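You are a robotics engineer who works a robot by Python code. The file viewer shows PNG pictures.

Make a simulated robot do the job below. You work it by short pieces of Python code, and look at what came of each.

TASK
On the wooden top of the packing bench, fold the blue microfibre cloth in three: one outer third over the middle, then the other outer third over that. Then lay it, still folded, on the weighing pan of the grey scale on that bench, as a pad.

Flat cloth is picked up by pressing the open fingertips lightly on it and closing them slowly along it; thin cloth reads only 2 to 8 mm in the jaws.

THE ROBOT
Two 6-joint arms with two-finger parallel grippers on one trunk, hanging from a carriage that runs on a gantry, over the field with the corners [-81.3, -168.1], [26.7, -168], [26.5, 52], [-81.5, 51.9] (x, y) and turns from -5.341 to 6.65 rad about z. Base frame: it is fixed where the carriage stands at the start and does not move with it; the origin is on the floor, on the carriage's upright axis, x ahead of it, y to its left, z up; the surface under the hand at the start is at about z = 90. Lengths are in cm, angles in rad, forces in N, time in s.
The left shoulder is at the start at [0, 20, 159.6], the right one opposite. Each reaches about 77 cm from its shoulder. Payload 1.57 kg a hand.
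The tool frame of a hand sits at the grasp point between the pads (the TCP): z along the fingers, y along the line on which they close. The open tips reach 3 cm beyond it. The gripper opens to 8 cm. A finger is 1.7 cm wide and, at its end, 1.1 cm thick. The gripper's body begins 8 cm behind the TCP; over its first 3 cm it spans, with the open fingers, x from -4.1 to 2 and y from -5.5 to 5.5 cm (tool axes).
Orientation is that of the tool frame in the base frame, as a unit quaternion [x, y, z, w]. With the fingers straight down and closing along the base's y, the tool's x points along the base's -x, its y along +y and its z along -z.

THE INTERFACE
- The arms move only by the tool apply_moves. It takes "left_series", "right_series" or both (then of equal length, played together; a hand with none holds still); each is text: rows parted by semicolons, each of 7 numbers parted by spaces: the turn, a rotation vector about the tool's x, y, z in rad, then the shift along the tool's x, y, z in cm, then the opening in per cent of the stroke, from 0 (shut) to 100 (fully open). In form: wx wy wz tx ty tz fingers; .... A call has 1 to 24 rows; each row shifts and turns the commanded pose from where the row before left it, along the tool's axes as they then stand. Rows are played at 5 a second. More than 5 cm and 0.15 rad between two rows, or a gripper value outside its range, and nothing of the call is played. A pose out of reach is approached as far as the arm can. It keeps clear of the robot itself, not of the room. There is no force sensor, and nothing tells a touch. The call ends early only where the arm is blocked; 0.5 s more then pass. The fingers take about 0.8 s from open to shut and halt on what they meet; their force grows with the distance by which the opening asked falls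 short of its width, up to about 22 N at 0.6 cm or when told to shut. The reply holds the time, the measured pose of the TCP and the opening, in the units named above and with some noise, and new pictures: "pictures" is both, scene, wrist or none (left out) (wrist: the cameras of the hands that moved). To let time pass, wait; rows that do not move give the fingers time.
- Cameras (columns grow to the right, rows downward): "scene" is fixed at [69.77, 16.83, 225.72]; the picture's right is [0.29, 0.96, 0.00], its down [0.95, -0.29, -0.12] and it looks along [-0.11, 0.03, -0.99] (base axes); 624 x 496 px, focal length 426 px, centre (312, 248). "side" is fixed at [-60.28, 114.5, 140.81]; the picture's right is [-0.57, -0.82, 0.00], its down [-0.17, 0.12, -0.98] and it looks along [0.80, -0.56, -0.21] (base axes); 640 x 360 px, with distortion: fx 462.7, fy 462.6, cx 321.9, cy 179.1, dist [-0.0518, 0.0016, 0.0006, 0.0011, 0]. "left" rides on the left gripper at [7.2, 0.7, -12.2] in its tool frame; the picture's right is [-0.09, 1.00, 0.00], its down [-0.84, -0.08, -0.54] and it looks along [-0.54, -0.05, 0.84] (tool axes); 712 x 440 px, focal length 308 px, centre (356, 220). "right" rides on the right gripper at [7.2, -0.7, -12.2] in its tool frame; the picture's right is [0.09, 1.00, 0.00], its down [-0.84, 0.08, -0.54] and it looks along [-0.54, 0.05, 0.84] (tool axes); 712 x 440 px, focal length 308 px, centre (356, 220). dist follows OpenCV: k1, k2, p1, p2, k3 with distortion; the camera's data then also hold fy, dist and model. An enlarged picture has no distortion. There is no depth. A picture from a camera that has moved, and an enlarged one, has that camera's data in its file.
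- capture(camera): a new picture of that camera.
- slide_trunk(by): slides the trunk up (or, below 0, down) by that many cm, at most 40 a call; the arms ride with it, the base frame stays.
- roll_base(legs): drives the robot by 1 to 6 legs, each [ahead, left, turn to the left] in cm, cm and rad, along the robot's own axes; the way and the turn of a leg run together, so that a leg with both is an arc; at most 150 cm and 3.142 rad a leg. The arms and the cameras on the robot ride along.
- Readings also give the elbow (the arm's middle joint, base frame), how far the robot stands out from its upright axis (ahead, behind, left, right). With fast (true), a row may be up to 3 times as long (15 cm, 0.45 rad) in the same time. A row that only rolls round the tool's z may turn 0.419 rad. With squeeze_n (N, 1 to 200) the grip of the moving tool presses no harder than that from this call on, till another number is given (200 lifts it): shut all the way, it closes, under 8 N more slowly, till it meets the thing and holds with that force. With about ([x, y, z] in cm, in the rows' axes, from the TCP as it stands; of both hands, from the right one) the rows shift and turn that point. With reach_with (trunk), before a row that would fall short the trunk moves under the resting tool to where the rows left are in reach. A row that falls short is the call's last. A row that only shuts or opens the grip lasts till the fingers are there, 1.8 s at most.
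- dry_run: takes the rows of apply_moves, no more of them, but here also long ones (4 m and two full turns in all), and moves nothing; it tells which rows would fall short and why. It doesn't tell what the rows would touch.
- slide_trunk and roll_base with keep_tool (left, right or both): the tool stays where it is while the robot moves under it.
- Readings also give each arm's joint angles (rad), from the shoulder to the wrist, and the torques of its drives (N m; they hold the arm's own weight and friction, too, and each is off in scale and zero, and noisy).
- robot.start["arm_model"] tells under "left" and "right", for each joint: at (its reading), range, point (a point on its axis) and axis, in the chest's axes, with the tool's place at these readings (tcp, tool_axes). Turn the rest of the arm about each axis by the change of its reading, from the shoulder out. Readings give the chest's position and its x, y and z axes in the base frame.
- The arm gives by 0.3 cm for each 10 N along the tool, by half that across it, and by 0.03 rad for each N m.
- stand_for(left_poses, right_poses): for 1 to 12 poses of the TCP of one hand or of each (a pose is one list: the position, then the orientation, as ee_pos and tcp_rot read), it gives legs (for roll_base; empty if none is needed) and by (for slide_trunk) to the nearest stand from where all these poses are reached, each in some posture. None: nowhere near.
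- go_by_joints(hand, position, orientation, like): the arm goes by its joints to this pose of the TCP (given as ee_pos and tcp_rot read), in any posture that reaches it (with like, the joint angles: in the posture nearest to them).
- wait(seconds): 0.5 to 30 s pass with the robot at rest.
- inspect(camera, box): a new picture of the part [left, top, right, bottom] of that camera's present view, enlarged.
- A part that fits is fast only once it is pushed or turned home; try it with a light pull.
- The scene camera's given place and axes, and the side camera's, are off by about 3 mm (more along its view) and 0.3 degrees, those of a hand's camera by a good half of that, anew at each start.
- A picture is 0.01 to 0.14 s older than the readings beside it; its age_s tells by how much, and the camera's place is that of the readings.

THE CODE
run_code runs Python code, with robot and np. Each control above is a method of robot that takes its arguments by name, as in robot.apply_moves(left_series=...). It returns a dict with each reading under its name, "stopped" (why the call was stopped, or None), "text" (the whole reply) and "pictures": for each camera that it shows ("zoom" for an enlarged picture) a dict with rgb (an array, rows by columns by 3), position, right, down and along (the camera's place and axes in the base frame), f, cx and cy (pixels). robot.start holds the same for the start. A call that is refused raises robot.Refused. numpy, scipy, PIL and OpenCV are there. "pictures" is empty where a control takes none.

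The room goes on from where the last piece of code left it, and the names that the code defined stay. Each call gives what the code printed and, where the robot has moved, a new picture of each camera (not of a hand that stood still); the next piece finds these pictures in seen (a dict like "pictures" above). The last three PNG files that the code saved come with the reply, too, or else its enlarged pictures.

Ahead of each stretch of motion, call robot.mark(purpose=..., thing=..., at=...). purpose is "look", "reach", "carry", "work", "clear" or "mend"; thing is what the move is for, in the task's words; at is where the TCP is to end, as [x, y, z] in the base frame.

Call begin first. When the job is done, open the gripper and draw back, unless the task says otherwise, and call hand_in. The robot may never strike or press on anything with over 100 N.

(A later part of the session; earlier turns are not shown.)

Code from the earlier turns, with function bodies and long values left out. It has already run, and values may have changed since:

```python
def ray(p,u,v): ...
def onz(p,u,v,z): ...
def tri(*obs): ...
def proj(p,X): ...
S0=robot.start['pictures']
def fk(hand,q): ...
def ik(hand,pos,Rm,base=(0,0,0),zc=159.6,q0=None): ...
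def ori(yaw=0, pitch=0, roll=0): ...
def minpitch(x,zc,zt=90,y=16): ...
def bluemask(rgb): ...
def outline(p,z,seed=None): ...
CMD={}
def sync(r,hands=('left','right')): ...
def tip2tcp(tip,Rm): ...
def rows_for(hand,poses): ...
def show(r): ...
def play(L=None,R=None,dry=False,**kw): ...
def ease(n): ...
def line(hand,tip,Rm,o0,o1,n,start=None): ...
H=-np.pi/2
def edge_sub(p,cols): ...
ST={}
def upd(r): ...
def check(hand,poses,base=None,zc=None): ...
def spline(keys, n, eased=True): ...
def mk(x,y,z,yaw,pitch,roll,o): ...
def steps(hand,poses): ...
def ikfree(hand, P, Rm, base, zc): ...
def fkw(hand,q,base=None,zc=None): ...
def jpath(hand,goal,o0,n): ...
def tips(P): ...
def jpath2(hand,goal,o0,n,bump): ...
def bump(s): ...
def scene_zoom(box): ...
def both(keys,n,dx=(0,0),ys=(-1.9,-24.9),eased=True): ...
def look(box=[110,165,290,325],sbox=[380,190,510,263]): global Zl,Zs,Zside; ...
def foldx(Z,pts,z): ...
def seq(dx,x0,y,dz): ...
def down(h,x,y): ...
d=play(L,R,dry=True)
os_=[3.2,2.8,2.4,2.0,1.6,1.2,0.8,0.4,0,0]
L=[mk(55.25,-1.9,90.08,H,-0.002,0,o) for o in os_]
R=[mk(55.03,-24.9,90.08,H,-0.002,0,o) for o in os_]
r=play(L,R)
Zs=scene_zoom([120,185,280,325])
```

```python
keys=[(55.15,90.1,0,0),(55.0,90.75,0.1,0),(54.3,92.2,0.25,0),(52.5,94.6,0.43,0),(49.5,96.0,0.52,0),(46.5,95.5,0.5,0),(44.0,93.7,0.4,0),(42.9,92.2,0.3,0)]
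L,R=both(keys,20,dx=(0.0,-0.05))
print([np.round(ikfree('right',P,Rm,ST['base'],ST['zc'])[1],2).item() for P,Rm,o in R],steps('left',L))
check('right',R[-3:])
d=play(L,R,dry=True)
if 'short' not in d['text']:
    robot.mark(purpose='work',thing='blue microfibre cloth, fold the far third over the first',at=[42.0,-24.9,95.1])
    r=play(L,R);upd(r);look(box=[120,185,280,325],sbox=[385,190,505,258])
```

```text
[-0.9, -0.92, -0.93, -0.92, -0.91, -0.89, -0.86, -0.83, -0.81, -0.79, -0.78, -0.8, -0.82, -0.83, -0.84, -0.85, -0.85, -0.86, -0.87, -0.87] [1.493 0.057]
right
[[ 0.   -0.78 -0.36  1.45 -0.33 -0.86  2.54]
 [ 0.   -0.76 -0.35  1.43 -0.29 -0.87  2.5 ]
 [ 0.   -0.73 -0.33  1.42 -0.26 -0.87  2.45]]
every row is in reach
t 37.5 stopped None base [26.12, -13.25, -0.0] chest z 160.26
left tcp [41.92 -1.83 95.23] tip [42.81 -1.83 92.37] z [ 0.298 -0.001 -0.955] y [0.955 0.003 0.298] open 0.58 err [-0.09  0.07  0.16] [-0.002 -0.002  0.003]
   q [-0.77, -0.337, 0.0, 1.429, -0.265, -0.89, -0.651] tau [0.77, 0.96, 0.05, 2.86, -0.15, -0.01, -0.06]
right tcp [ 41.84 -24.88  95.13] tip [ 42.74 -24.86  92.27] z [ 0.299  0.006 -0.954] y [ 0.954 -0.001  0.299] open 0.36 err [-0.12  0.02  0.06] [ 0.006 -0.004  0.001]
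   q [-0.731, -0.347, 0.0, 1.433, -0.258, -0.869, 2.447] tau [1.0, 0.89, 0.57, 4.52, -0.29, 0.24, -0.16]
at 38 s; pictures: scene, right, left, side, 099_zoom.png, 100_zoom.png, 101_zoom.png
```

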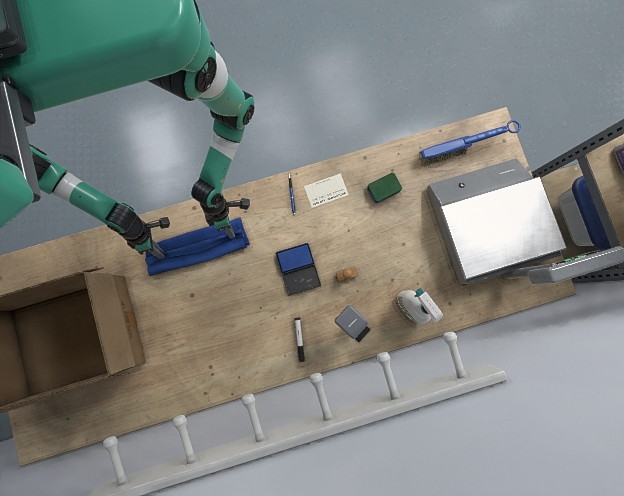

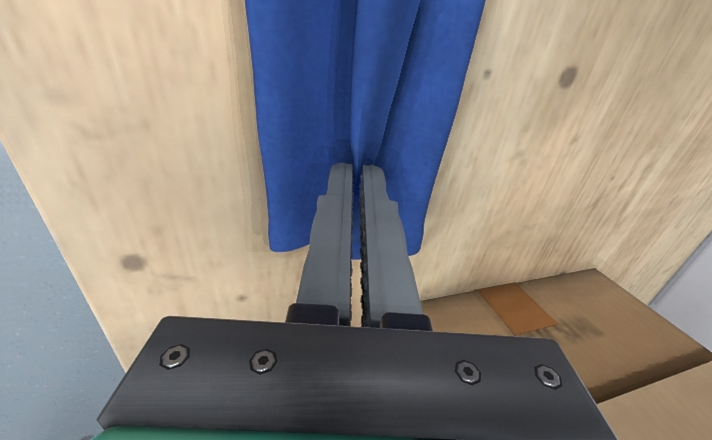

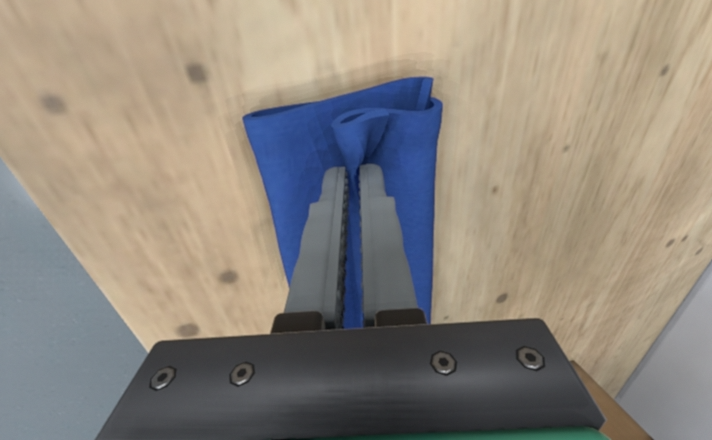

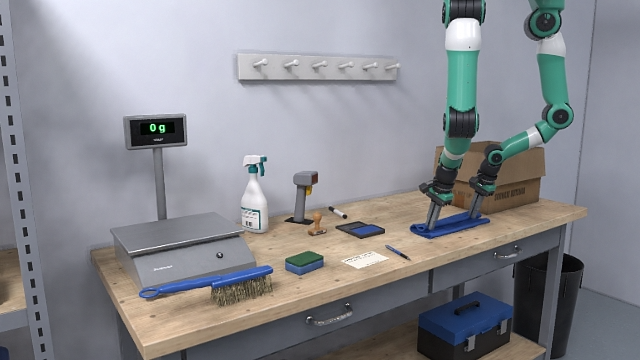

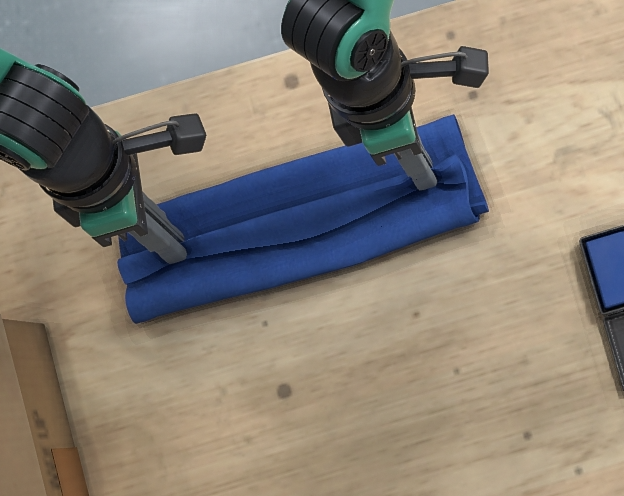

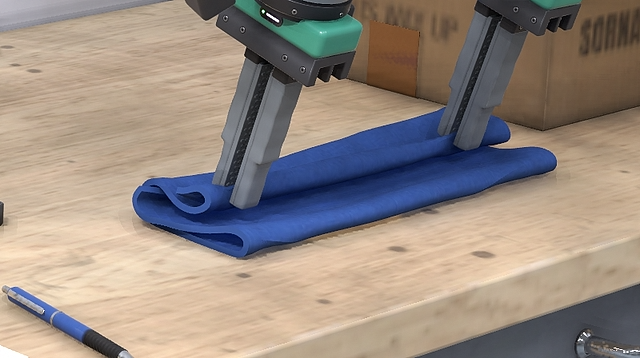

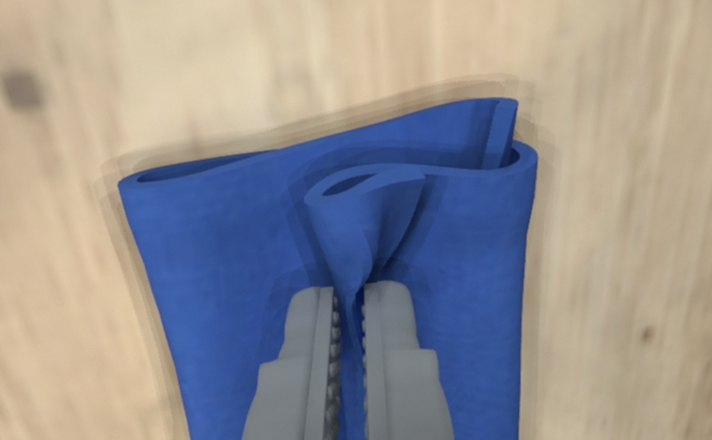

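```python
print('fold2',foldx(Zs,[(479,220),(420,241),(360,263),(250,292),(136,323)],91.0),'fold1',foldx(Zs,[(453,115),(330,148),(200,190)],90.7),'hem edge',foldx(Zs,[(467,183),(380,205),(300,241),(230,251)],92.3))
for x,z,p in((42.8,92.2,.2),(41.5,92.1,.1),(40.3,92,.05),(38,92,.05),(37.5,92,.05),(37.5,93,.15)):
    print(np.round(ikfree('right',*mk(x,-24.9,z,H,p,0,5)[:2],ST['base'],163.5),2))
robot.mark(purpose='work',thing='blue microfibre cloth, lay the second flap flat',at=[41.9,-24.9,95.1])
r=robot.slide_trunk(by=3.2,keep_tool='both');upd(r);show(r);print(r['trunk travel left (down, up)'])
```

```text
fold2 [[47.96, 1.82], [48.27, -3.76], [48.63, -9.43], [48.31, -19.52], [48.06, -29.95]] fold1 [[37.99, 2.13], [37.7, -9.35], [38.03, -21.59]] hem edge [[44.66, 1.84], [44.34, -6.11], [45.4, -13.77], [44.47, -19.95]]
[ 1.19 -0.81 -0.22]
[ 1.19 -0.91 -0.19]
[ 1.18 -0.95 -0.19]
[ 1.23 -0.94 -0.25]
[ 1.24 -0.94 -0.26]
[ 1.33 -0.9  -0.33]
t 38.7 stopped None base [26.12, -13.25, -0.0] chest z 163.37
left tcp [41.97 -1.84 95.21] tip [42.86 -1.84 92.35] z [ 0.298 -0.001 -0.955] y [0.955 0.003 0.298] open 0.58 err [-0.04  0.06  0.14] [-0.002 -0.002  0.003]
   q [-0.77, -0.257, 0.0, 1.196, -0.307, -0.742, -0.592] tau [0.59, 1.27, 0.1, 2.33, -0.21, 0.12, -0.02]
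right tcp [ 41.87 -24.93  94.99] tip [ 42.77 -24.91  92.13] z [ 0.299  0.006 -0.954] y [ 0.954 -0.001  0.299] open 0.36 err [-0.09 -0.03 -0.08] [ 0.006 -0.004  0.001]
   q [-0.735, -0.267, 0.0, 1.196, -0.302, -0.721, 2.513] tau [1.21, 1.24, 0.44, 3.94, -0.35, 0.26, -0.12]
[-63.3, 0.3]
at 39 s; pictures: scene, side
```

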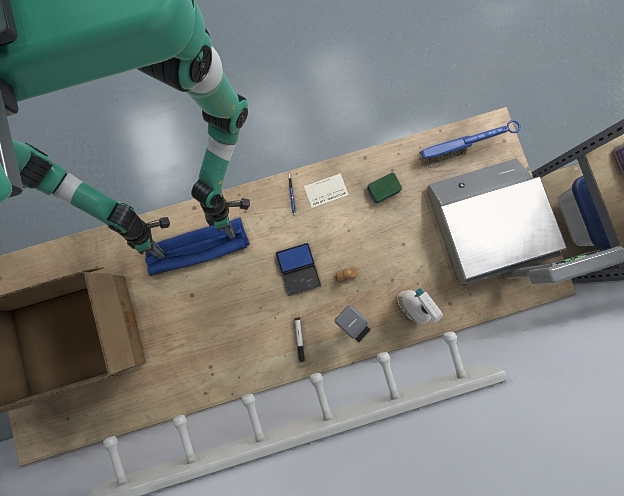

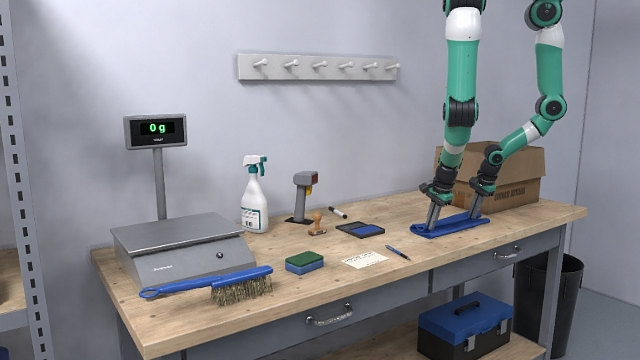

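```python
def relseq(x0,y,dz):
    out=[]
    for o,push,z,p in((0,0,92.15,.2),(1.2,0,92.0,.13),(2.4,0,91.9,.1),(3.6,0,91.8,.08),(4.7,0,91.75,.07),(5.5,0.1,91.72,.07),(5.5,.6,91.7,.07),(5.5,1.3,91.7,.07),(5.5,2.0,91.7,.07),(5.5,2.5,91.7,.07)):
        out.append(mk(x0-max(o-0.45,0)/2-push,y,z+dz,H,p,0,o))
    return out
L=relseq(42.85,-1.9,0);R=relseq(42.8,-24.9,0.05)
print([np.round(ikfree('right',P,Rm,ST['base'],ST['zc'])[1],2).item() for P,Rm,o in R],steps('left',L))
d=play(L,R,dry=True)
if 'short' not in d['text']:
    r=play(L,R);upd(r);look(box=[120,185,280,325],sbox=[385,190,505,258])
```

```text
[-0.82, -0.88, -0.91, -0.92, -0.93, -0.92, -0.92, -0.92, -0.92, -0.92] [0.7 0.1]
every row is in reach
t 42.0 stopped None base [26.12, -13.25, -0.0] chest z 163.37
left tcp [37.49 -1.99 94.85] tip [37.71 -2.   91.86] z [ 0.075 -0.004 -0.997] y [0.997 0.002 0.075] open 5.53 err [-0.13 -0.09  0.16] [-0.004 -0.005  0.001]
   q [-0.749, -0.264, 0.0, 1.237, -0.061, -0.918, -0.782] tau [-0.2, 1.51, 0.04, 2.52, -0.04, -0.03, 0.03]
right tcp [ 37.52 -24.99  94.86] tip [ 37.72 -24.99  91.87] z [ 0.068 -0.    -0.998] y [ 0.998 -0.001  0.068] open 5.47 err [-0.05 -0.09  0.12] [ 0.     0.002 -0.001]
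   q [-0.696, -0.269, 0.0, 1.239, -0.054, -0.922, 2.299] tau [0.65, 1.32, 0.61, 4.51, -0.22, 0.19, -0.11]
at 42 s; pictures: scene, right, left, side, 107_zoom.png, 108_zoom.png, 109_zoom.png
```

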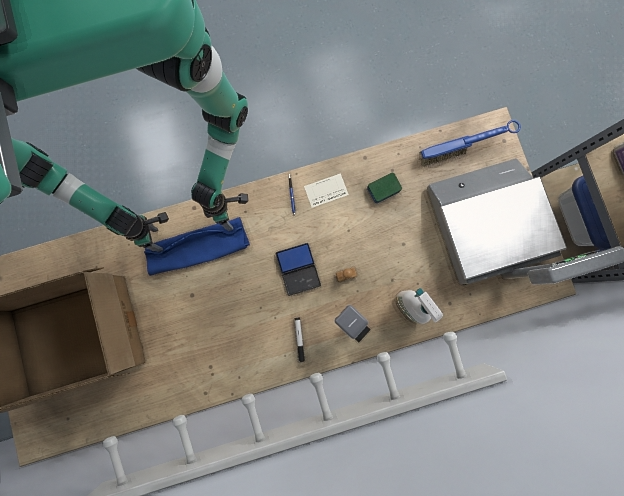

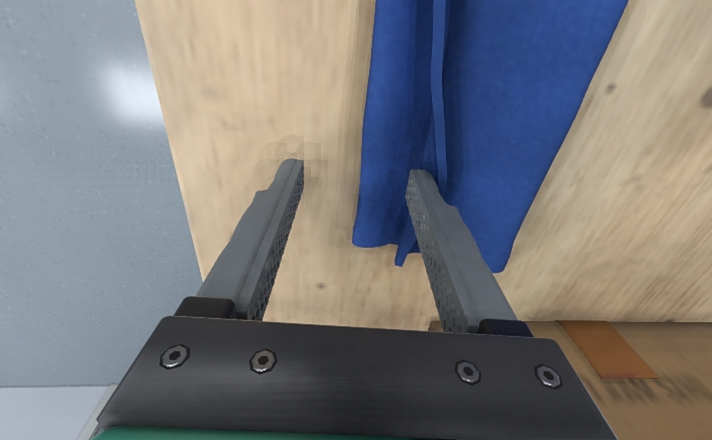

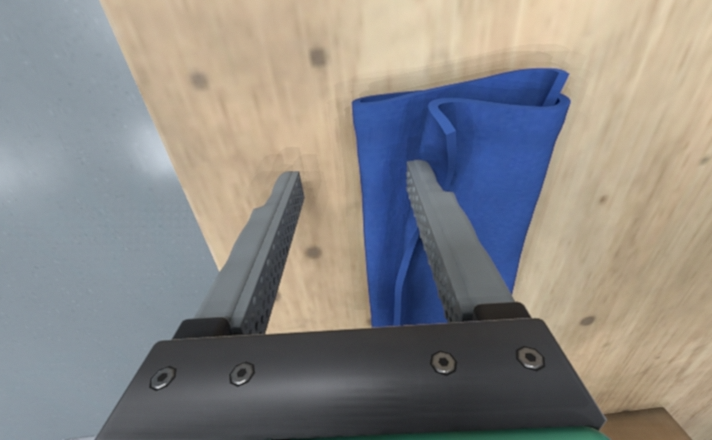

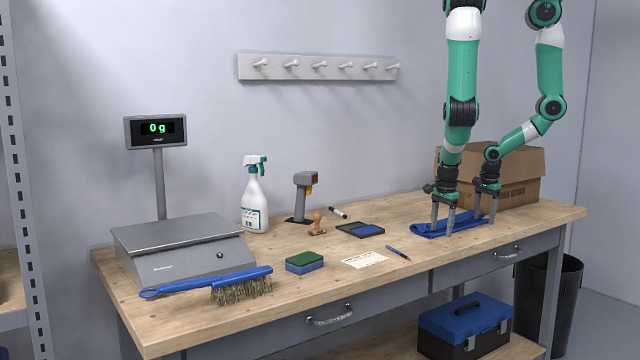

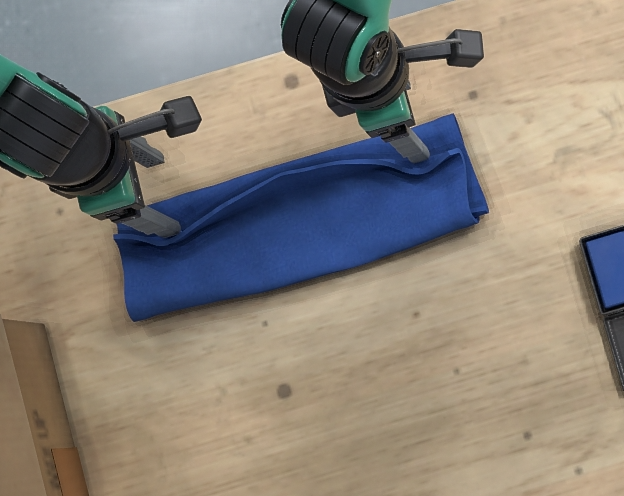

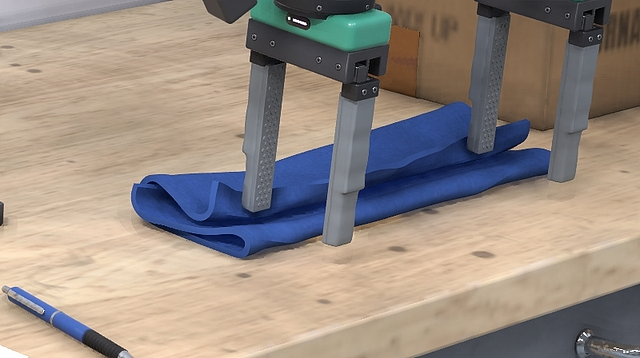

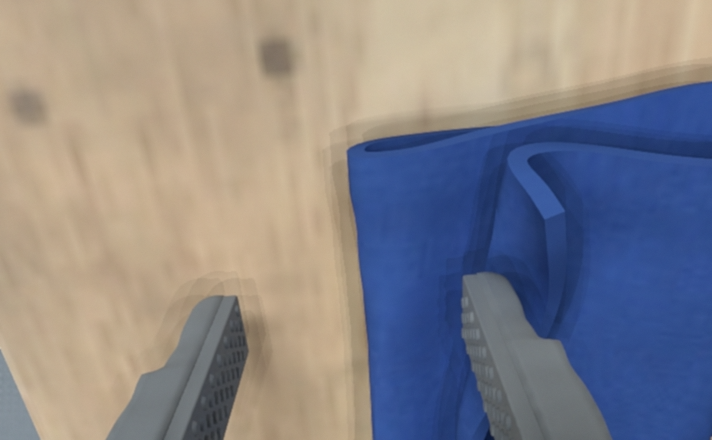

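```python
robot.mark(purpose='clear',thing='blue microfibre cloth, let the second flap fall flat',at=[33.9,-24.9,96.3])
L,R=both([(37.8,91.72,0.07,5.5),(37.0,92.3,0.12,5.5),(35.6,93.0,0.18,5.5),(34.6,93.4,0.21,5.5)],6,dx=(0.0,-0.05))
check('right',R)
d=play(L,R,dry=True)
if 'short' not in d['text']:
    r=play(L,R);upd(r);look(box=[120,185,280,325],sbox=[385,190,505,258])
```

```text
right
[[ 0.   -0.74 -0.28  1.26 -0.08 -0.91  2.36]
 [ 0.   -0.81 -0.31  1.29 -0.11 -0.9   2.45]
 [ 0.   -0.91 -0.35  1.32 -0.15 -0.89  2.57]
 [ 0.   -1.03 -0.37  1.35 -0.19 -0.9   2.71]
 [ 0.   -1.13 -0.39  1.37 -0.23 -0.91  2.84]
 [ 0.   -1.21 -0.4   1.38 -0.25 -0.92  2.93]]
every row is in reach
t 43.9 stopped None base [26.12, -13.25, -0.0] chest z 163.37
left tcp [33.89 -2.01 96.45] tip [34.52 -2.02 93.52] z [ 0.211 -0.003 -0.977] y [0.977 0.003 0.211] open 5.53 err [-0.08 -0.11  0.12] [-0.003 -0.003  0.003]
   q [-1.264, -0.394, 0.0, 1.379, -0.253, -0.932, -0.157] tau [0.63, -0.35, 0.1, 2.95, -0.07, 0.04, -0.03]
right tcp [ 33.91 -25.03  96.29] tip [ 34.54 -25.04  93.36] z [ 0.211 -0.003 -0.977] y [0.977 0.    0.211] open 5.47 err [-0.01 -0.13 -0.04] [-0.003 -0.003 -0.   ]
   q [-1.237, -0.408, 0.0, 1.384, -0.253, -0.923, 2.957] tau [1.17, -0.15, 0.43, 4.7, -0.29, 0.2, -0.2]
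at 44 s; pictures: scene, right, left, side, 113_zoom.png, 114_zoom.png, 115_zoom.png
```

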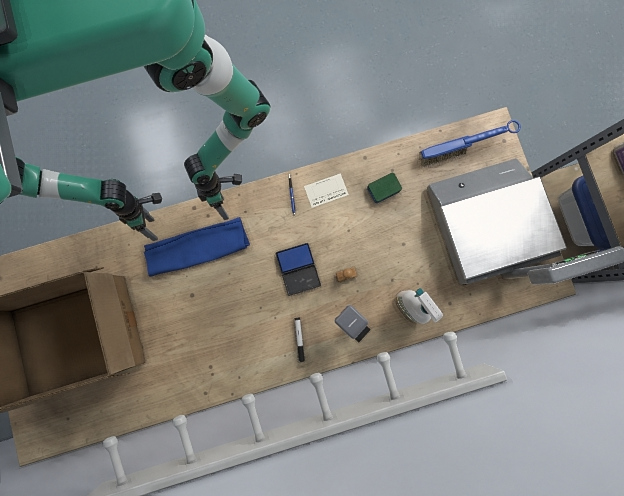

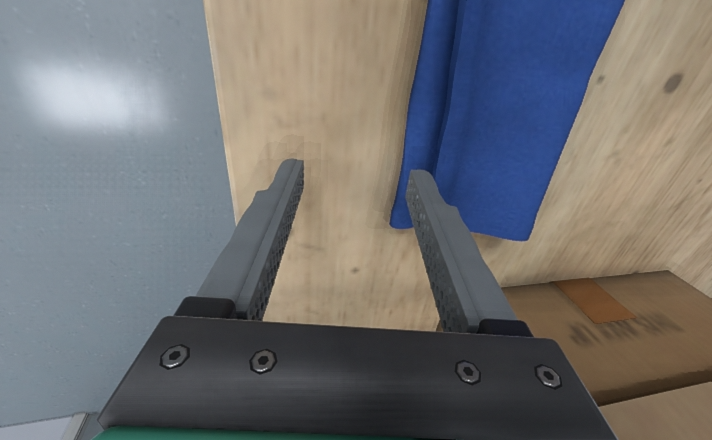

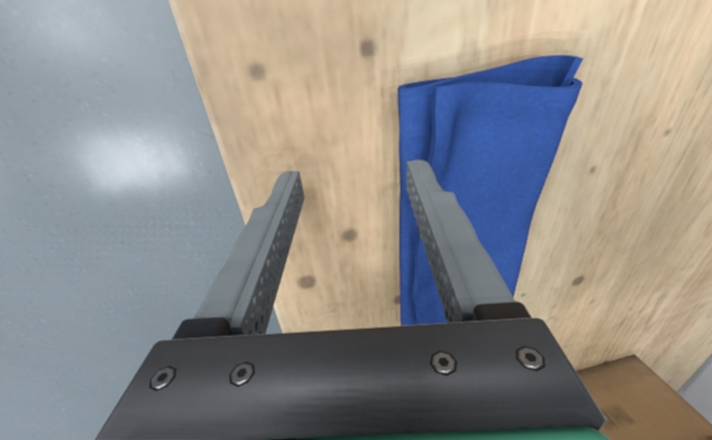

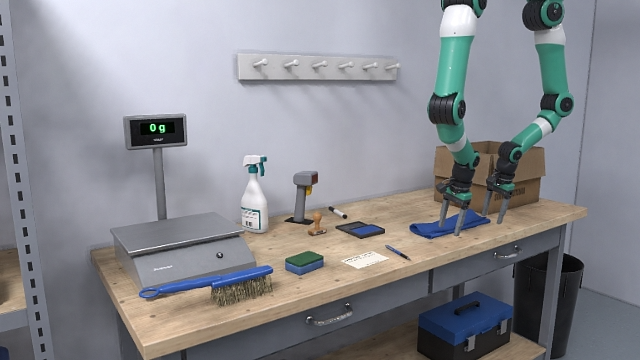

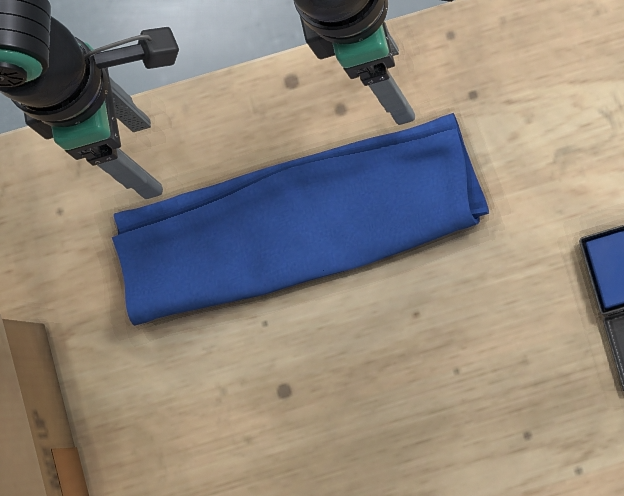

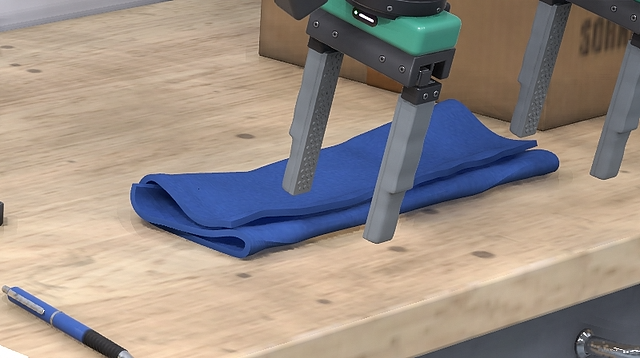

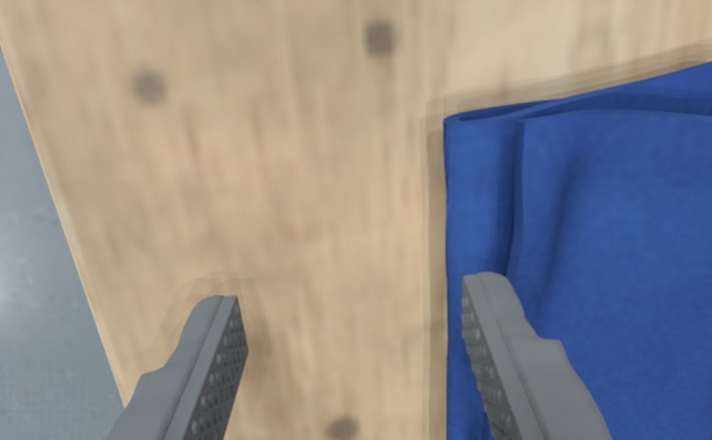

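```python
print('fold1',foldx(Zs,[(453,114),(390,132),(330,149),(260,170),(190,192),(114,214)],90.7))
print('fold2',foldx(Zs,[(479,223),(420,243),(360,265),(300,283),(250,297),(190,311),(134,325)],91.0))
print('top edge',foldx(Zs,[(455,129),(400,141),(340,155),(290,168),(230,194),(170,217),(112,237)],91.7))
print('left end',foldx(Zs,[(458,125),(466,150),(476,180),(489,213)],90.9),'top layer',foldx(Zs,[(461,150),(466,185),(470,212)],91.8))
print('right end',foldx(Zs,[(116,230),(120,260),(125,290),(128,312)],91.3))
a=robot.inspect(camera='side',box=[402,212,446,245]);b=robot.inspect(camera='left',box=[385,30,605,166]);c=robot.inspect(camera='right',box=[370,140,570,264])
```

```text
fold1 [[37.9, 2.15], [37.85, -3.76], [37.79, -9.38], [37.82, -15.94], [37.95, -22.5], [37.91, -29.55]]
fold2 [[48.23, 1.75], [48.44, -3.81], [48.8, -9.48], [48.82, -15.04], [48.74, -19.63], [48.41, -25.08], [48.18, -30.16]]
top edge [[39.51, 2.07], [39.14, -2.96], [38.81, -8.46], [38.66, -13.07], [39.39, -18.82], [39.86, -24.48], [40.11, -29.88]]
left end [[39.05, 2.34], [41.47, 2.41], [44.37, 2.54], [47.6, 2.85]] top layer [[41.53, 2.08], [44.72, 1.65], [47.17, 1.34]]
right end [[39.51, -29.52], [42.23, -29.84], [44.97, -30.07], [46.95, -30.29]]
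at 44 s; pictures: 117_zoom.png, 118_zoom.png, 119_zoom.png
```

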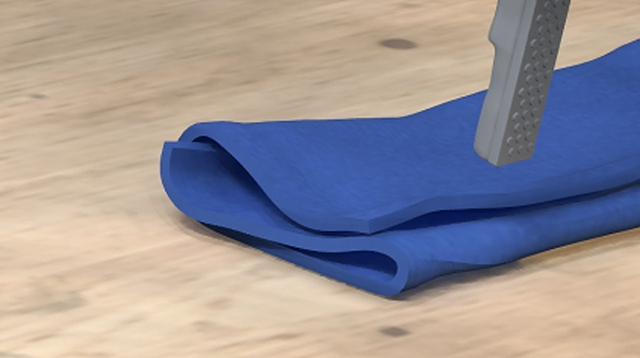

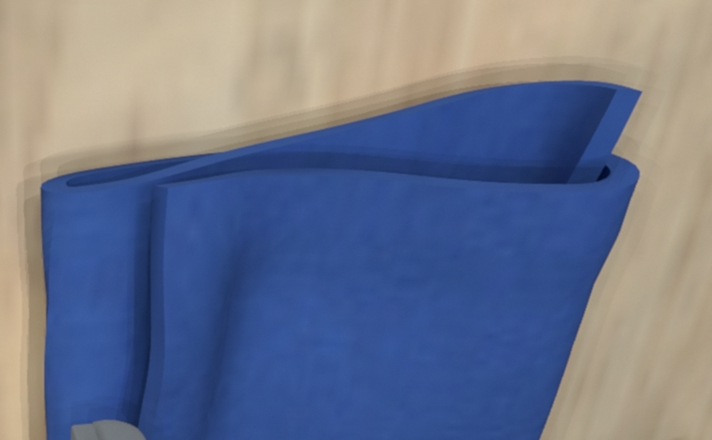

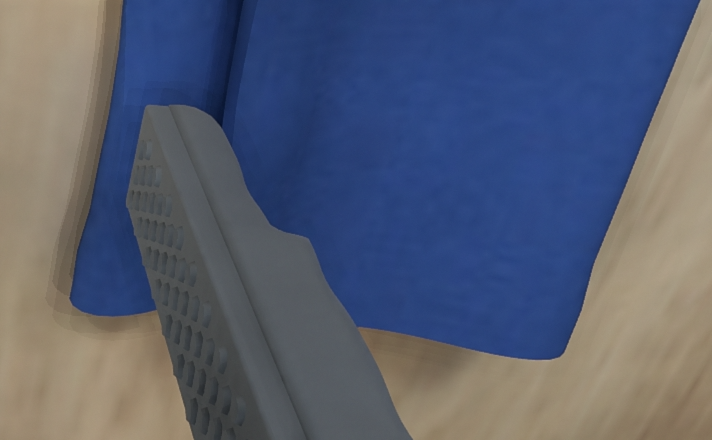

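```python
# rack front post: vertical line seen in both fixed cameras
def vplane(p,u,v):
    o,d=ray(p,u,v);n=np.array([-d[1],d[0]]);n/=np.linalg.norm(n);return n,n@o[:2]
for (u,v),(a,b) in (((560,163),(33,280)),((560,155),(42,280)),((560,170),(25,280))):
    n1,c1=vplane(S0['scene'],u,v);n2,c2=vplane(S0['side'],a,b);print('post',np.linalg.solve([n1,n2],[c1,c2]).round(1))
for hd in (0,0.15,0.3):
  for p in (0.45,0.55,0.65,0.75):
    for zc in (163.4,161,158,155):
        res=[]
        for z in (101.3,106):
            for h,y in(('left',90.3),('right',64.9)):
                k=ikfree(h,*mk(64.8,y,z,0,p,0,0)[:2],[26.2,51.7,hd],zc);res.append(None if k is None else (round(float(k[0]),2),round(float(k[1]),2)))
        if all(k and k[1]>-0.93 for k in res[:2]): print(hd,p,zc,res)
```

```text
post [ 49.3 114.2]
post [ 47.2 112.5]
post [ 51.2 115.7]
0.15 0.75 158 [(1.15, -0.8), (0.57, -0.9), (1.42, -0.99), (1.02, -1.12)]
0.3 0.55 161 [(0.7, -0.73), (0.59, -0.9), (1.09, -1.0), (1.03, -1.17)]
0.3 0.65 161 [(0.73, -0.66), (0.51, -0.86), (1.12, -0.91), (1.01, -1.13)]
at 44 s; pictures: none, as the robot has not moved
```

```python
best=[]
for hd in np.arange(0.1,0.75,0.05):
  for p in (0.45,0.5,0.55,0.6,0.65,0.7):
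    for zc in np.arange(152,163.6,0.5):
        m=9
        for z in (101.0,102.0):
          for dy in (10.5,13):
            for h,y in(('left',77.6+dy),('right',77.6-dy)):
                k=ikfree(h,*mk(65.3,y,z,0,p,0,0)[:2],[26.2,51.7,hd],zc)
                m=min(m,-1 if k is None else min((k[0]-0.3)/3,k[1]+0.95))
        best.append((round(m,3),round(hd,2),p,zc))
best.sort(reverse=True)
for p in (0.45,0.5,0.55,0.6,0.65,0.7): print([tuple(map(float,b)) for b in best if b[2]==p][:3])
for p in (0.35,0.45,0.55,0.6):
    check('left',[mk(43.7,-1.8,91.3,0,p,0,6.5)]);check('right',[mk(43.7,-25.8,91.3,0,p,0,6.5)])
```

```text
[(-0.139, 0.35, 0.45, 160.0), (-0.152, 0.25, 0.45, 158.5), (-0.16, 0.3, 0.45, 159.0)]
[(-0.112, 0.3, 0.5, 159.5), (-0.118, 0.35, 0.5, 160.0), (-0.132, 0.25, 0.5, 158.5)]
[(-0.09, 0.3, 0.55, 159.5), (-0.097, 0.35, 0.55, 160.0), (-0.111, 0.25, 0.55, 158.5)]
[(-0.075, 0.35, 0.6, 160.0), (-0.089, 0.25, 0.6, 158.5), (-0.095, 0.3, 0.6, 159.0)]
[(-0.073, 0.3, 0.65, 159.0), (-0.077, 0.15, 0.65, 157.0), (-0.08, 0.35, 0.65, 159.5)]
[(-0.06, 0.35, 0.7, 159.5), (-0.067, 0.4, 0.7, 160.0), (-0.07, 0.25, 0.7, 158.0)]
left
[[ 0.   -0.77 -0.22  1.08 -0.41 -0.65  1.07]]
right
[[ 0.   -0.7  -0.24  1.1  -0.39 -0.62  0.99]]
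left
[[ 0.   -0.92 -0.23  1.03 -0.65 -0.61  1.42]]
right
[[ 0.   -0.85 -0.26  1.04 -0.64 -0.58  1.36]]
left
[[ 0.   -1.11 -0.22  0.92 -0.89 -0.64  1.82]]
right
[[ 0.   -1.05 -0.24  0.94 -0.91 -0.61  1.79]]
left
[[ 0.   -1.21 -0.2   0.85 -0.99 -0.68  2.01]]
right
[[ 0.   -1.16 -0.22  0.87 -1.02 -0.66  2.  ]]
at 44 s; pictures: none, as the robot has not moved
```

```python
for X in (65.3,63.5,62):
  best=[]
  for hd in np.arange(0.0,0.65,0.05):
    for p in (0.55,0.65,0.75,0.85,0.95):
      for zc in np.arange(144,163.6,0.5):
        m=9
        for z in (101.1,101.9):
          for dy in (10.5,13):
            for h,y in(('left',77.6+dy),('right',77.6-dy)):
                k=ikfree(h,*mk(X,y,z,0,p,0,0)[:2],[26.3,51.7,hd],zc)
                m=min(m,-1 if k is None else min((k[0]-0.3)/2,k[1]+0.95))
        best.append((round(m,3),round(hd,2),p,zc))
  best.sort(reverse=True);print('X',X)
  for p in (0.55,0.65,0.75,0.85,0.95): print([tuple(map(float,b)) for b in best if b[2]==p][:3],[tuple(map(float,b)) for b in best if b[2]==p and b[1]==0][:1])
```

```text
X 65.3
[(-0.066, 0.35, 0.55, 160.5), (-0.088, 0.3, 0.55, 159.5), (-0.094, 0.35, 0.55, 160.0)] [(-0.259, 0.0, 0.55, 154.5)]
[(-0.052, 0.35, 0.65, 160.0), (-0.058, 0.4, 0.65, 160.5), (-0.064, 0.25, 0.65, 158.5)] [(-0.14, 0.0, 0.65, 155.0)]
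[(-0.054, 0.15, 0.75, 156.5), (-0.056, 0.3, 0.75, 158.5), (-0.06, 0.05, 0.75, 155.0)] [(-0.061, 0.0, 0.75, 154.5)]
[(-0.048, 0.1, 0.85, 155.0), (-0.048, 0.0, 0.85, 153.5), (-0.058, 0.15, 0.85, 155.5)] [(-0.048, 0.0, 0.85, 153.5)]
[(-0.047, 0.0, 0.95, 152.5), (-0.059, 0.05, 0.95, 153.0), (-0.064, 0.0, 0.95, 152.0)] [(-0.047, 0.0, 0.95, 152.5)]
X 63.5
[(-0.084, 0.3, 0.55, 160.5), (-0.088, 0.35, 0.55, 161.0), (-0.092, 0.4, 0.55, 161.5)] [(-0.225, 0.0, 0.55, 156.0)]
[(-0.07, 0.3, 0.65, 160.0), (-0.071, 0.1, 0.65, 157.5), (-0.076, 0.35, 0.65, 160.5)] [(-0.129, 0.0, 0.65, 156.0)]
[(-0.061, 0.0, 0.75, 155.5), (-0.068, 0.2, 0.75, 158.0), (-0.069, 0.05, 0.75, 156.0)] [(-0.061, 0.0, 0.75, 155.5)]
[(-0.061, 0.0, 0.85, 154.5), (-0.071, 0.05, 0.85, 155.0), (-0.08, 0.1, 0.85, 155.5)] [(-0.061, 0.0, 0.85, 154.5)]
[(-0.065, 0.0, 0.95, 153.5), (-0.077, 0.05, 0.95, 154.0), (-0.082, 0.0, 0.95, 153.0)] [(-0.065, 0.0, 0.95, 153.5)]
X 62
[(-0.076, 0.4, 0.55, 162.5), (-0.093, 0.25, 0.55, 160.5), (-0.097, 0.3, 0.55, 161.0)] [(-0.206, 0.0, 0.55, 157.0)]
[(-0.08, 0.25, 0.65, 160.0), (-0.085, 0.3, 0.65, 160.5), (-0.085, 0.05, 0.65, 157.5)] [(-0.113, 0.0, 0.65, 157.0)]
[(-0.06, 0.0, 0.75, 156.5), (-0.066, 0.05, 0.75, 157.0), (-0.073, 0.1, 0.75, 157.5)] [(-0.06, 0.0, 0.75, 156.5)]
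[(-0.065, 0.0, 0.85, 155.5), (-0.085, 0.0, 0.85, 155.0), (-0.094, 0.05, 0.85, 155.5)] [(-0.065, 0.0, 0.85, 155.5)]
[(-0.091, 0.0, 0.95, 154.0), (-0.102, 0.05, 0.95, 154.5), (-0.107, 0.0, 0.95, 153.5)] [(-0.091, 0.0, 0.95, 154.0)]
at 44 s; pictures: none, as the robot has not moved
```

```python
for X in (65.3,):
 for rr in (0,0.1,0.2,0.3):
  best=[]
  for hd in np.arange(0.0,0.65,0.05):
    for p in (0.45,0.55,0.65,0.75):
      for zc in np.arange(150,163.6,0.5):
        m=9
        for z in (101.1,101.9):
          for dy in (9.4,11.7):
            for h,y,ro in(('left',77.6+dy,0),('right',77.6-dy,rr)):
                k=ikfree(h,*mk(X,y,z,0,p,ro,0)[:2],[26.3,51.7,hd],zc)
                m=min(m,-1 if k is None else min((k[0]-0.3)/2,k[1]+0.95))
        best.append((round(m,3),round(hd,2),p,zc))
  best.sort(reverse=True);print('X',X,'roll',rr)
  for p in (0.45,0.55,0.65,0.75): print([tuple(map(float,b)) for b in best if b[2]==p][:3],[tuple(map(float,b)) for b in best if b[2]==p and b[1]==0][:1])
```

```text
X 65.3 roll 0
[(-0.139, 0.4, 0.45, 160.0), (-0.151, 0.3, 0.45, 158.5), (-0.16, 0.35, 0.45, 159.0)] [(-0.438, 0.0, 0.45, 152.5)]
[(-0.1, 0.4, 0.55, 160.0), (-0.112, 0.3, 0.55, 158.5), (-0.12, 0.35, 0.55, 159.0)] [(-0.297, 0.0, 0.55, 153.5)]
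[(-0.079, 0.35, 0.65, 159.0), (-0.087, 0.4, 0.65, 159.5), (-0.089, 0.25, 0.65, 157.5)] [(-0.191, 0.0, 0.65, 153.5)]
[(-0.078, 0.15, 0.75, 155.5), (-0.082, 0.3, 0.75, 157.5), (-0.083, 0.05, 0.75, 154.0)] [(-0.085, 0.0, 0.75, 153.5)]
X 65.3 roll 0.1
[(-0.007, 0.3, 0.45, 160.5), (-0.012, 0.35, 0.45, 161.0), (-0.037, 0.3, 0.45, 160.0)] [(-0.336, 0.0, 0.45, 155.0)]
[(0.032, 0.35, 0.55, 161.0), (0.023, 0.3, 0.55, 160.5), (0.014, 0.25, 0.55, 159.5)] [(-0.216, 0.0, 0.55, 155.5)]
[(0.046, 0.35, 0.65, 160.5), (0.04, 0.4, 0.65, 161.0), (0.038, 0.2, 0.65, 158.5)] [(-0.112, 0.0, 0.65, 155.5)]
[(0.037, 0.15, 0.75, 157.0), (0.031, 0.3, 0.75, 159.0), (0.029, 0.35, 0.75, 159.5)] [(-0.029, 0.0, 0.75, 155.0)]
X 65.3 roll 0.2
[(0.102, 0.3, 0.45, 161.5), (0.072, 0.3, 0.45, 161.0), (0.045, 0.3, 0.45, 162.0)] [(-0.251, 0.0, 0.45, 157.0)]
[(0.124, 0.3, 0.55, 161.0), (0.103, 0.25, 0.55, 160.5), (0.099, 0.3, 0.55, 161.5)] [(-0.132, 0.0, 0.55, 157.5)]
[(0.138, 0.35, 0.65, 161.0), (0.134, 0.3, 0.65, 160.5), (0.12, 0.25, 0.65, 159.5)] [(-0.052, 0.0, 0.65, 157.0)]
[(0.125, 0.3, 0.75, 159.5), (0.119, 0.35, 0.75, 160.0), (0.119, 0.25, 0.75, 159.0)] [(0.028, 0.0, 0.75, 156.5)]
X 65.3 roll 0.3
[(0.109, 0.3, 0.45, 161.5), (0.106, 0.25, 0.45, 162.0), (0.091, 0.35, 0.45, 160.5)] [(-0.186, 0.0, 0.45, 158.5)]
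[(0.167, 0.3, 0.55, 161.5), (0.159, 0.3, 0.55, 161.0), (0.156, 0.35, 0.55, 160.5)] [(-0.089, 0.0, 0.55, 158.5)]
[(0.207, 0.3, 0.65, 160.5), (0.201, 0.3, 0.65, 160.0), (0.189, 0.35, 0.65, 160.5)] [(0.01, 0.0, 0.65, 158.5)]
[(0.201, 0.35, 0.75, 160.0), (0.199, 0.3, 0.75, 159.5), (0.194, 0.25, 0.75, 159.0)] [(0.067, 0.0, 0.75, 157.5)]
at 44 s; pictures: none, as the robot has not moved
```

```python
def topick(y0,y1):
    return spline([[34.55,y0,93.4,H,0.21,0,5.5],[37,y0,94.2,H*.72,0.3,0,5.6],[41,(y0+y1)/2,94.3,H*.28,0.43,0,5.9],[43.3,y1,93.2,0,0.5,0,6],[43.5,y1,91.35,0,0.5,0,6]],19)
L=topick(-1.9,-2.3);R=topick(-24.9,-25.4)
print(steps('left',L),steps('right',R));check('right',R[::3]);check('left',L[::3])
d=play(L,R,dry=True)
if 'short' not in d['text']:
    robot.mark(purpose='reach',thing='folded blue microfibre cloth, both ends',at=[42.1,-25.4,94.0])
    r=play(L,R);upd(r)
    a=robot.inspect(camera='left',box=[216,80,516,266]);b=robot.inspect(camera='right',box=[196,80,496,266]);c=robot.inspect(camera='side',box=[385,190,505,258])
```

```text
[0.857 0.135] [0.857 0.135]
right
[[ 0.   -1.21 -0.4   1.39 -0.26 -0.92  2.88]
 [ 0.   -1.2  -0.41  1.4  -0.31 -0.92  2.69]
 [ 0.   -1.17 -0.4   1.39 -0.39 -0.89  2.41]
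 [ 0.   -1.12 -0.39  1.35 -0.48 -0.85  2.09]
 [ 0.   -1.07 -0.37  1.3  -0.57 -0.79  1.76]
 [ 0.   -1.01 -0.33  1.19 -0.68 -0.71  1.52]
 [ 0.   -0.99 -0.25  1.   -0.78 -0.61  1.61]]
left
[[ 0.   -1.22 -0.4   1.38 -0.26 -0.93 -0.15]
 [ 0.   -1.21 -0.4   1.4  -0.31 -0.93  0.09]
 [ 0.   -1.19 -0.39  1.38 -0.39 -0.9   0.41]
 [ 0.   -1.15 -0.37  1.34 -0.47 -0.86  0.78]
 [ 0.   -1.11 -0.35  1.29 -0.57 -0.81  1.17]
 [ 0.   -1.08 -0.3   1.18 -0.67 -0.74  1.54]
 [ 0.   -1.05 -0.22  0.98 -0.77 -0.64  1.65]]
every row is in reach
t 48.4 stopped None base [26.12, -13.25, -0.0] chest z 163.38
left tcp [41.91 -2.49 94.18] tip [43.34 -2.48 91.54] z [ 0.477  0.004 -0.879] y [-0.001  1.     0.004] open 5.96 err [-0.15 -0.19  0.2 ] [0.004 0.003 0.001]
   q [-1.084, -0.227, 0.0, 0.998, -0.749, -0.67, 1.656] tau [0.48, 1.43, 0.08, 2.12, -0.35, 0.14, 0.02]
right tcp [ 42.04 -25.52  94.24] tip [ 43.46 -25.52  91.6 ] z [ 0.475  0.    -0.88 ] y [0. 1. 0.] open 5.99 err [-0.02 -0.12  0.26] [0.    0.005 0.   ]
   q [-0.988, -0.262, 0.0, 1.018, -0.766, -0.609, 1.593] tau [0.35, 1.07, 0.66, 3.1, -0.44, 0.09, -0.06]
at 48 s; pictures: scene, right, left, side, 122_zoom.png, 123_zoom.png, 124_zoom.png
```

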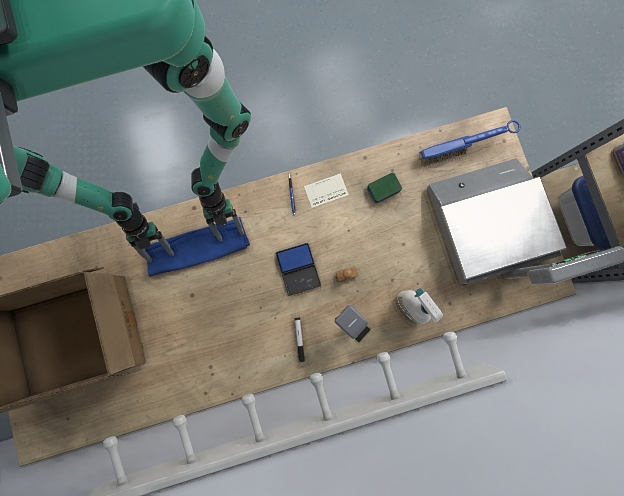

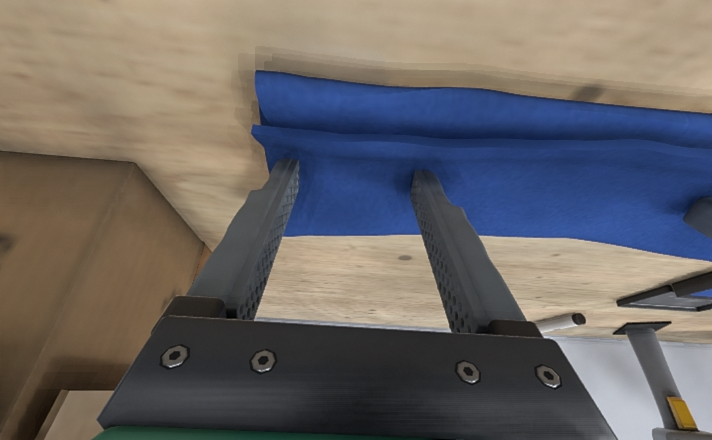

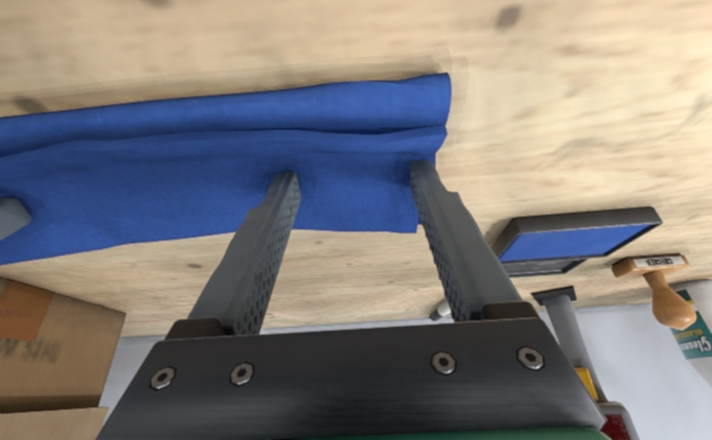

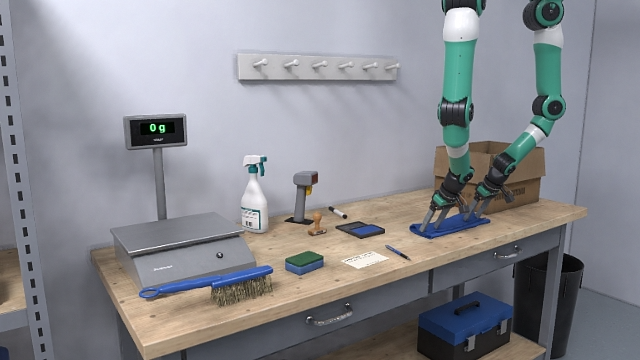

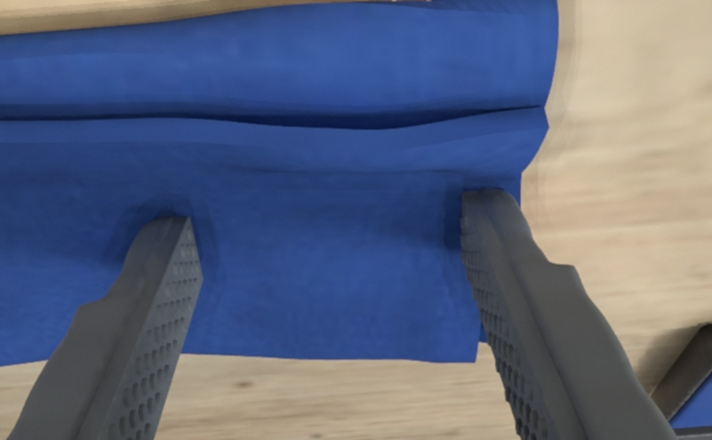

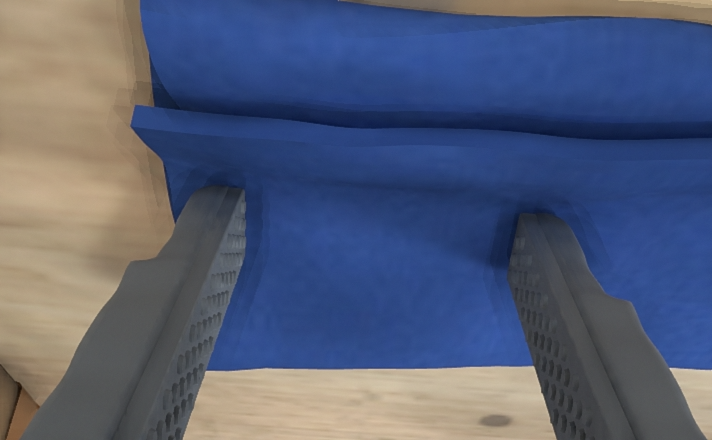

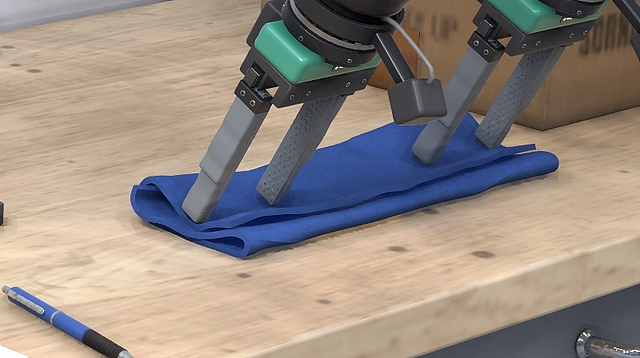

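```python
robot.mark(purpose='work',thing='folded blue microfibre cloth, pinch both ends',at=[42.1,-23.4,93.8])
def pin(os_,z):
    return [mk(43.5,-2.3-(6-o)/2,z,0,0.5,0,o) for o in os_],[mk(43.5,-25.4+(6-o)/2,z+0.03,0,0.5,0,o) for o in os_]
L,R=pin([6,5.6,5.2,4.8,4.4,4.0,3.6,3.2],91.17)
d=play(L,R,dry=True)
if 'short' not in d['text']:
    r=play(L,R);upd(r)
    a=robot.inspect(camera='left',box=[216,60,516,246]);b=robot.inspect(camera='right',box=[196,60,496,246]);c=robot.inspect(camera='side',box=[400,200,500,256])
```

```text
every row is in reach
t 51.2 stopped None base [26.12, -13.25, -0.0] chest z 163.38
left tcp [42.07 -3.88 93.95] tip [43.51 -3.88 91.32] z [ 0.48   0.    -0.877] y [0. 1. 0.] open 3.09 err [ 0.01 -0.18  0.15] [ 0.    -0.001  0.   ]
   q [-1.134, -0.178, 0.0, 0.942, -0.757, -0.684, 1.717] tau [0.21, 1.52, -0.02, 1.74, -0.12, 0.14, 0.03]
right tcp [ 42.08 -24.04  93.94] tip [ 43.52 -24.03  91.31] z [ 0.479  0.002 -0.878] y [-0.     1.     0.002] open 3.09 err [ 0.02 -0.04  0.11] [0.002 0.001 0.   ]
   q [-1.072, -0.22, 0.0, 0.97, -0.777, -0.642, 1.679] tau [0.47, 0.53, 0.68, 2.38, -0.32, 0.32, -0.06]
at 51 s; pictures: scene, right, left, side, 128_zoom.png, 129_zoom.png, 130_zoom.png
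```

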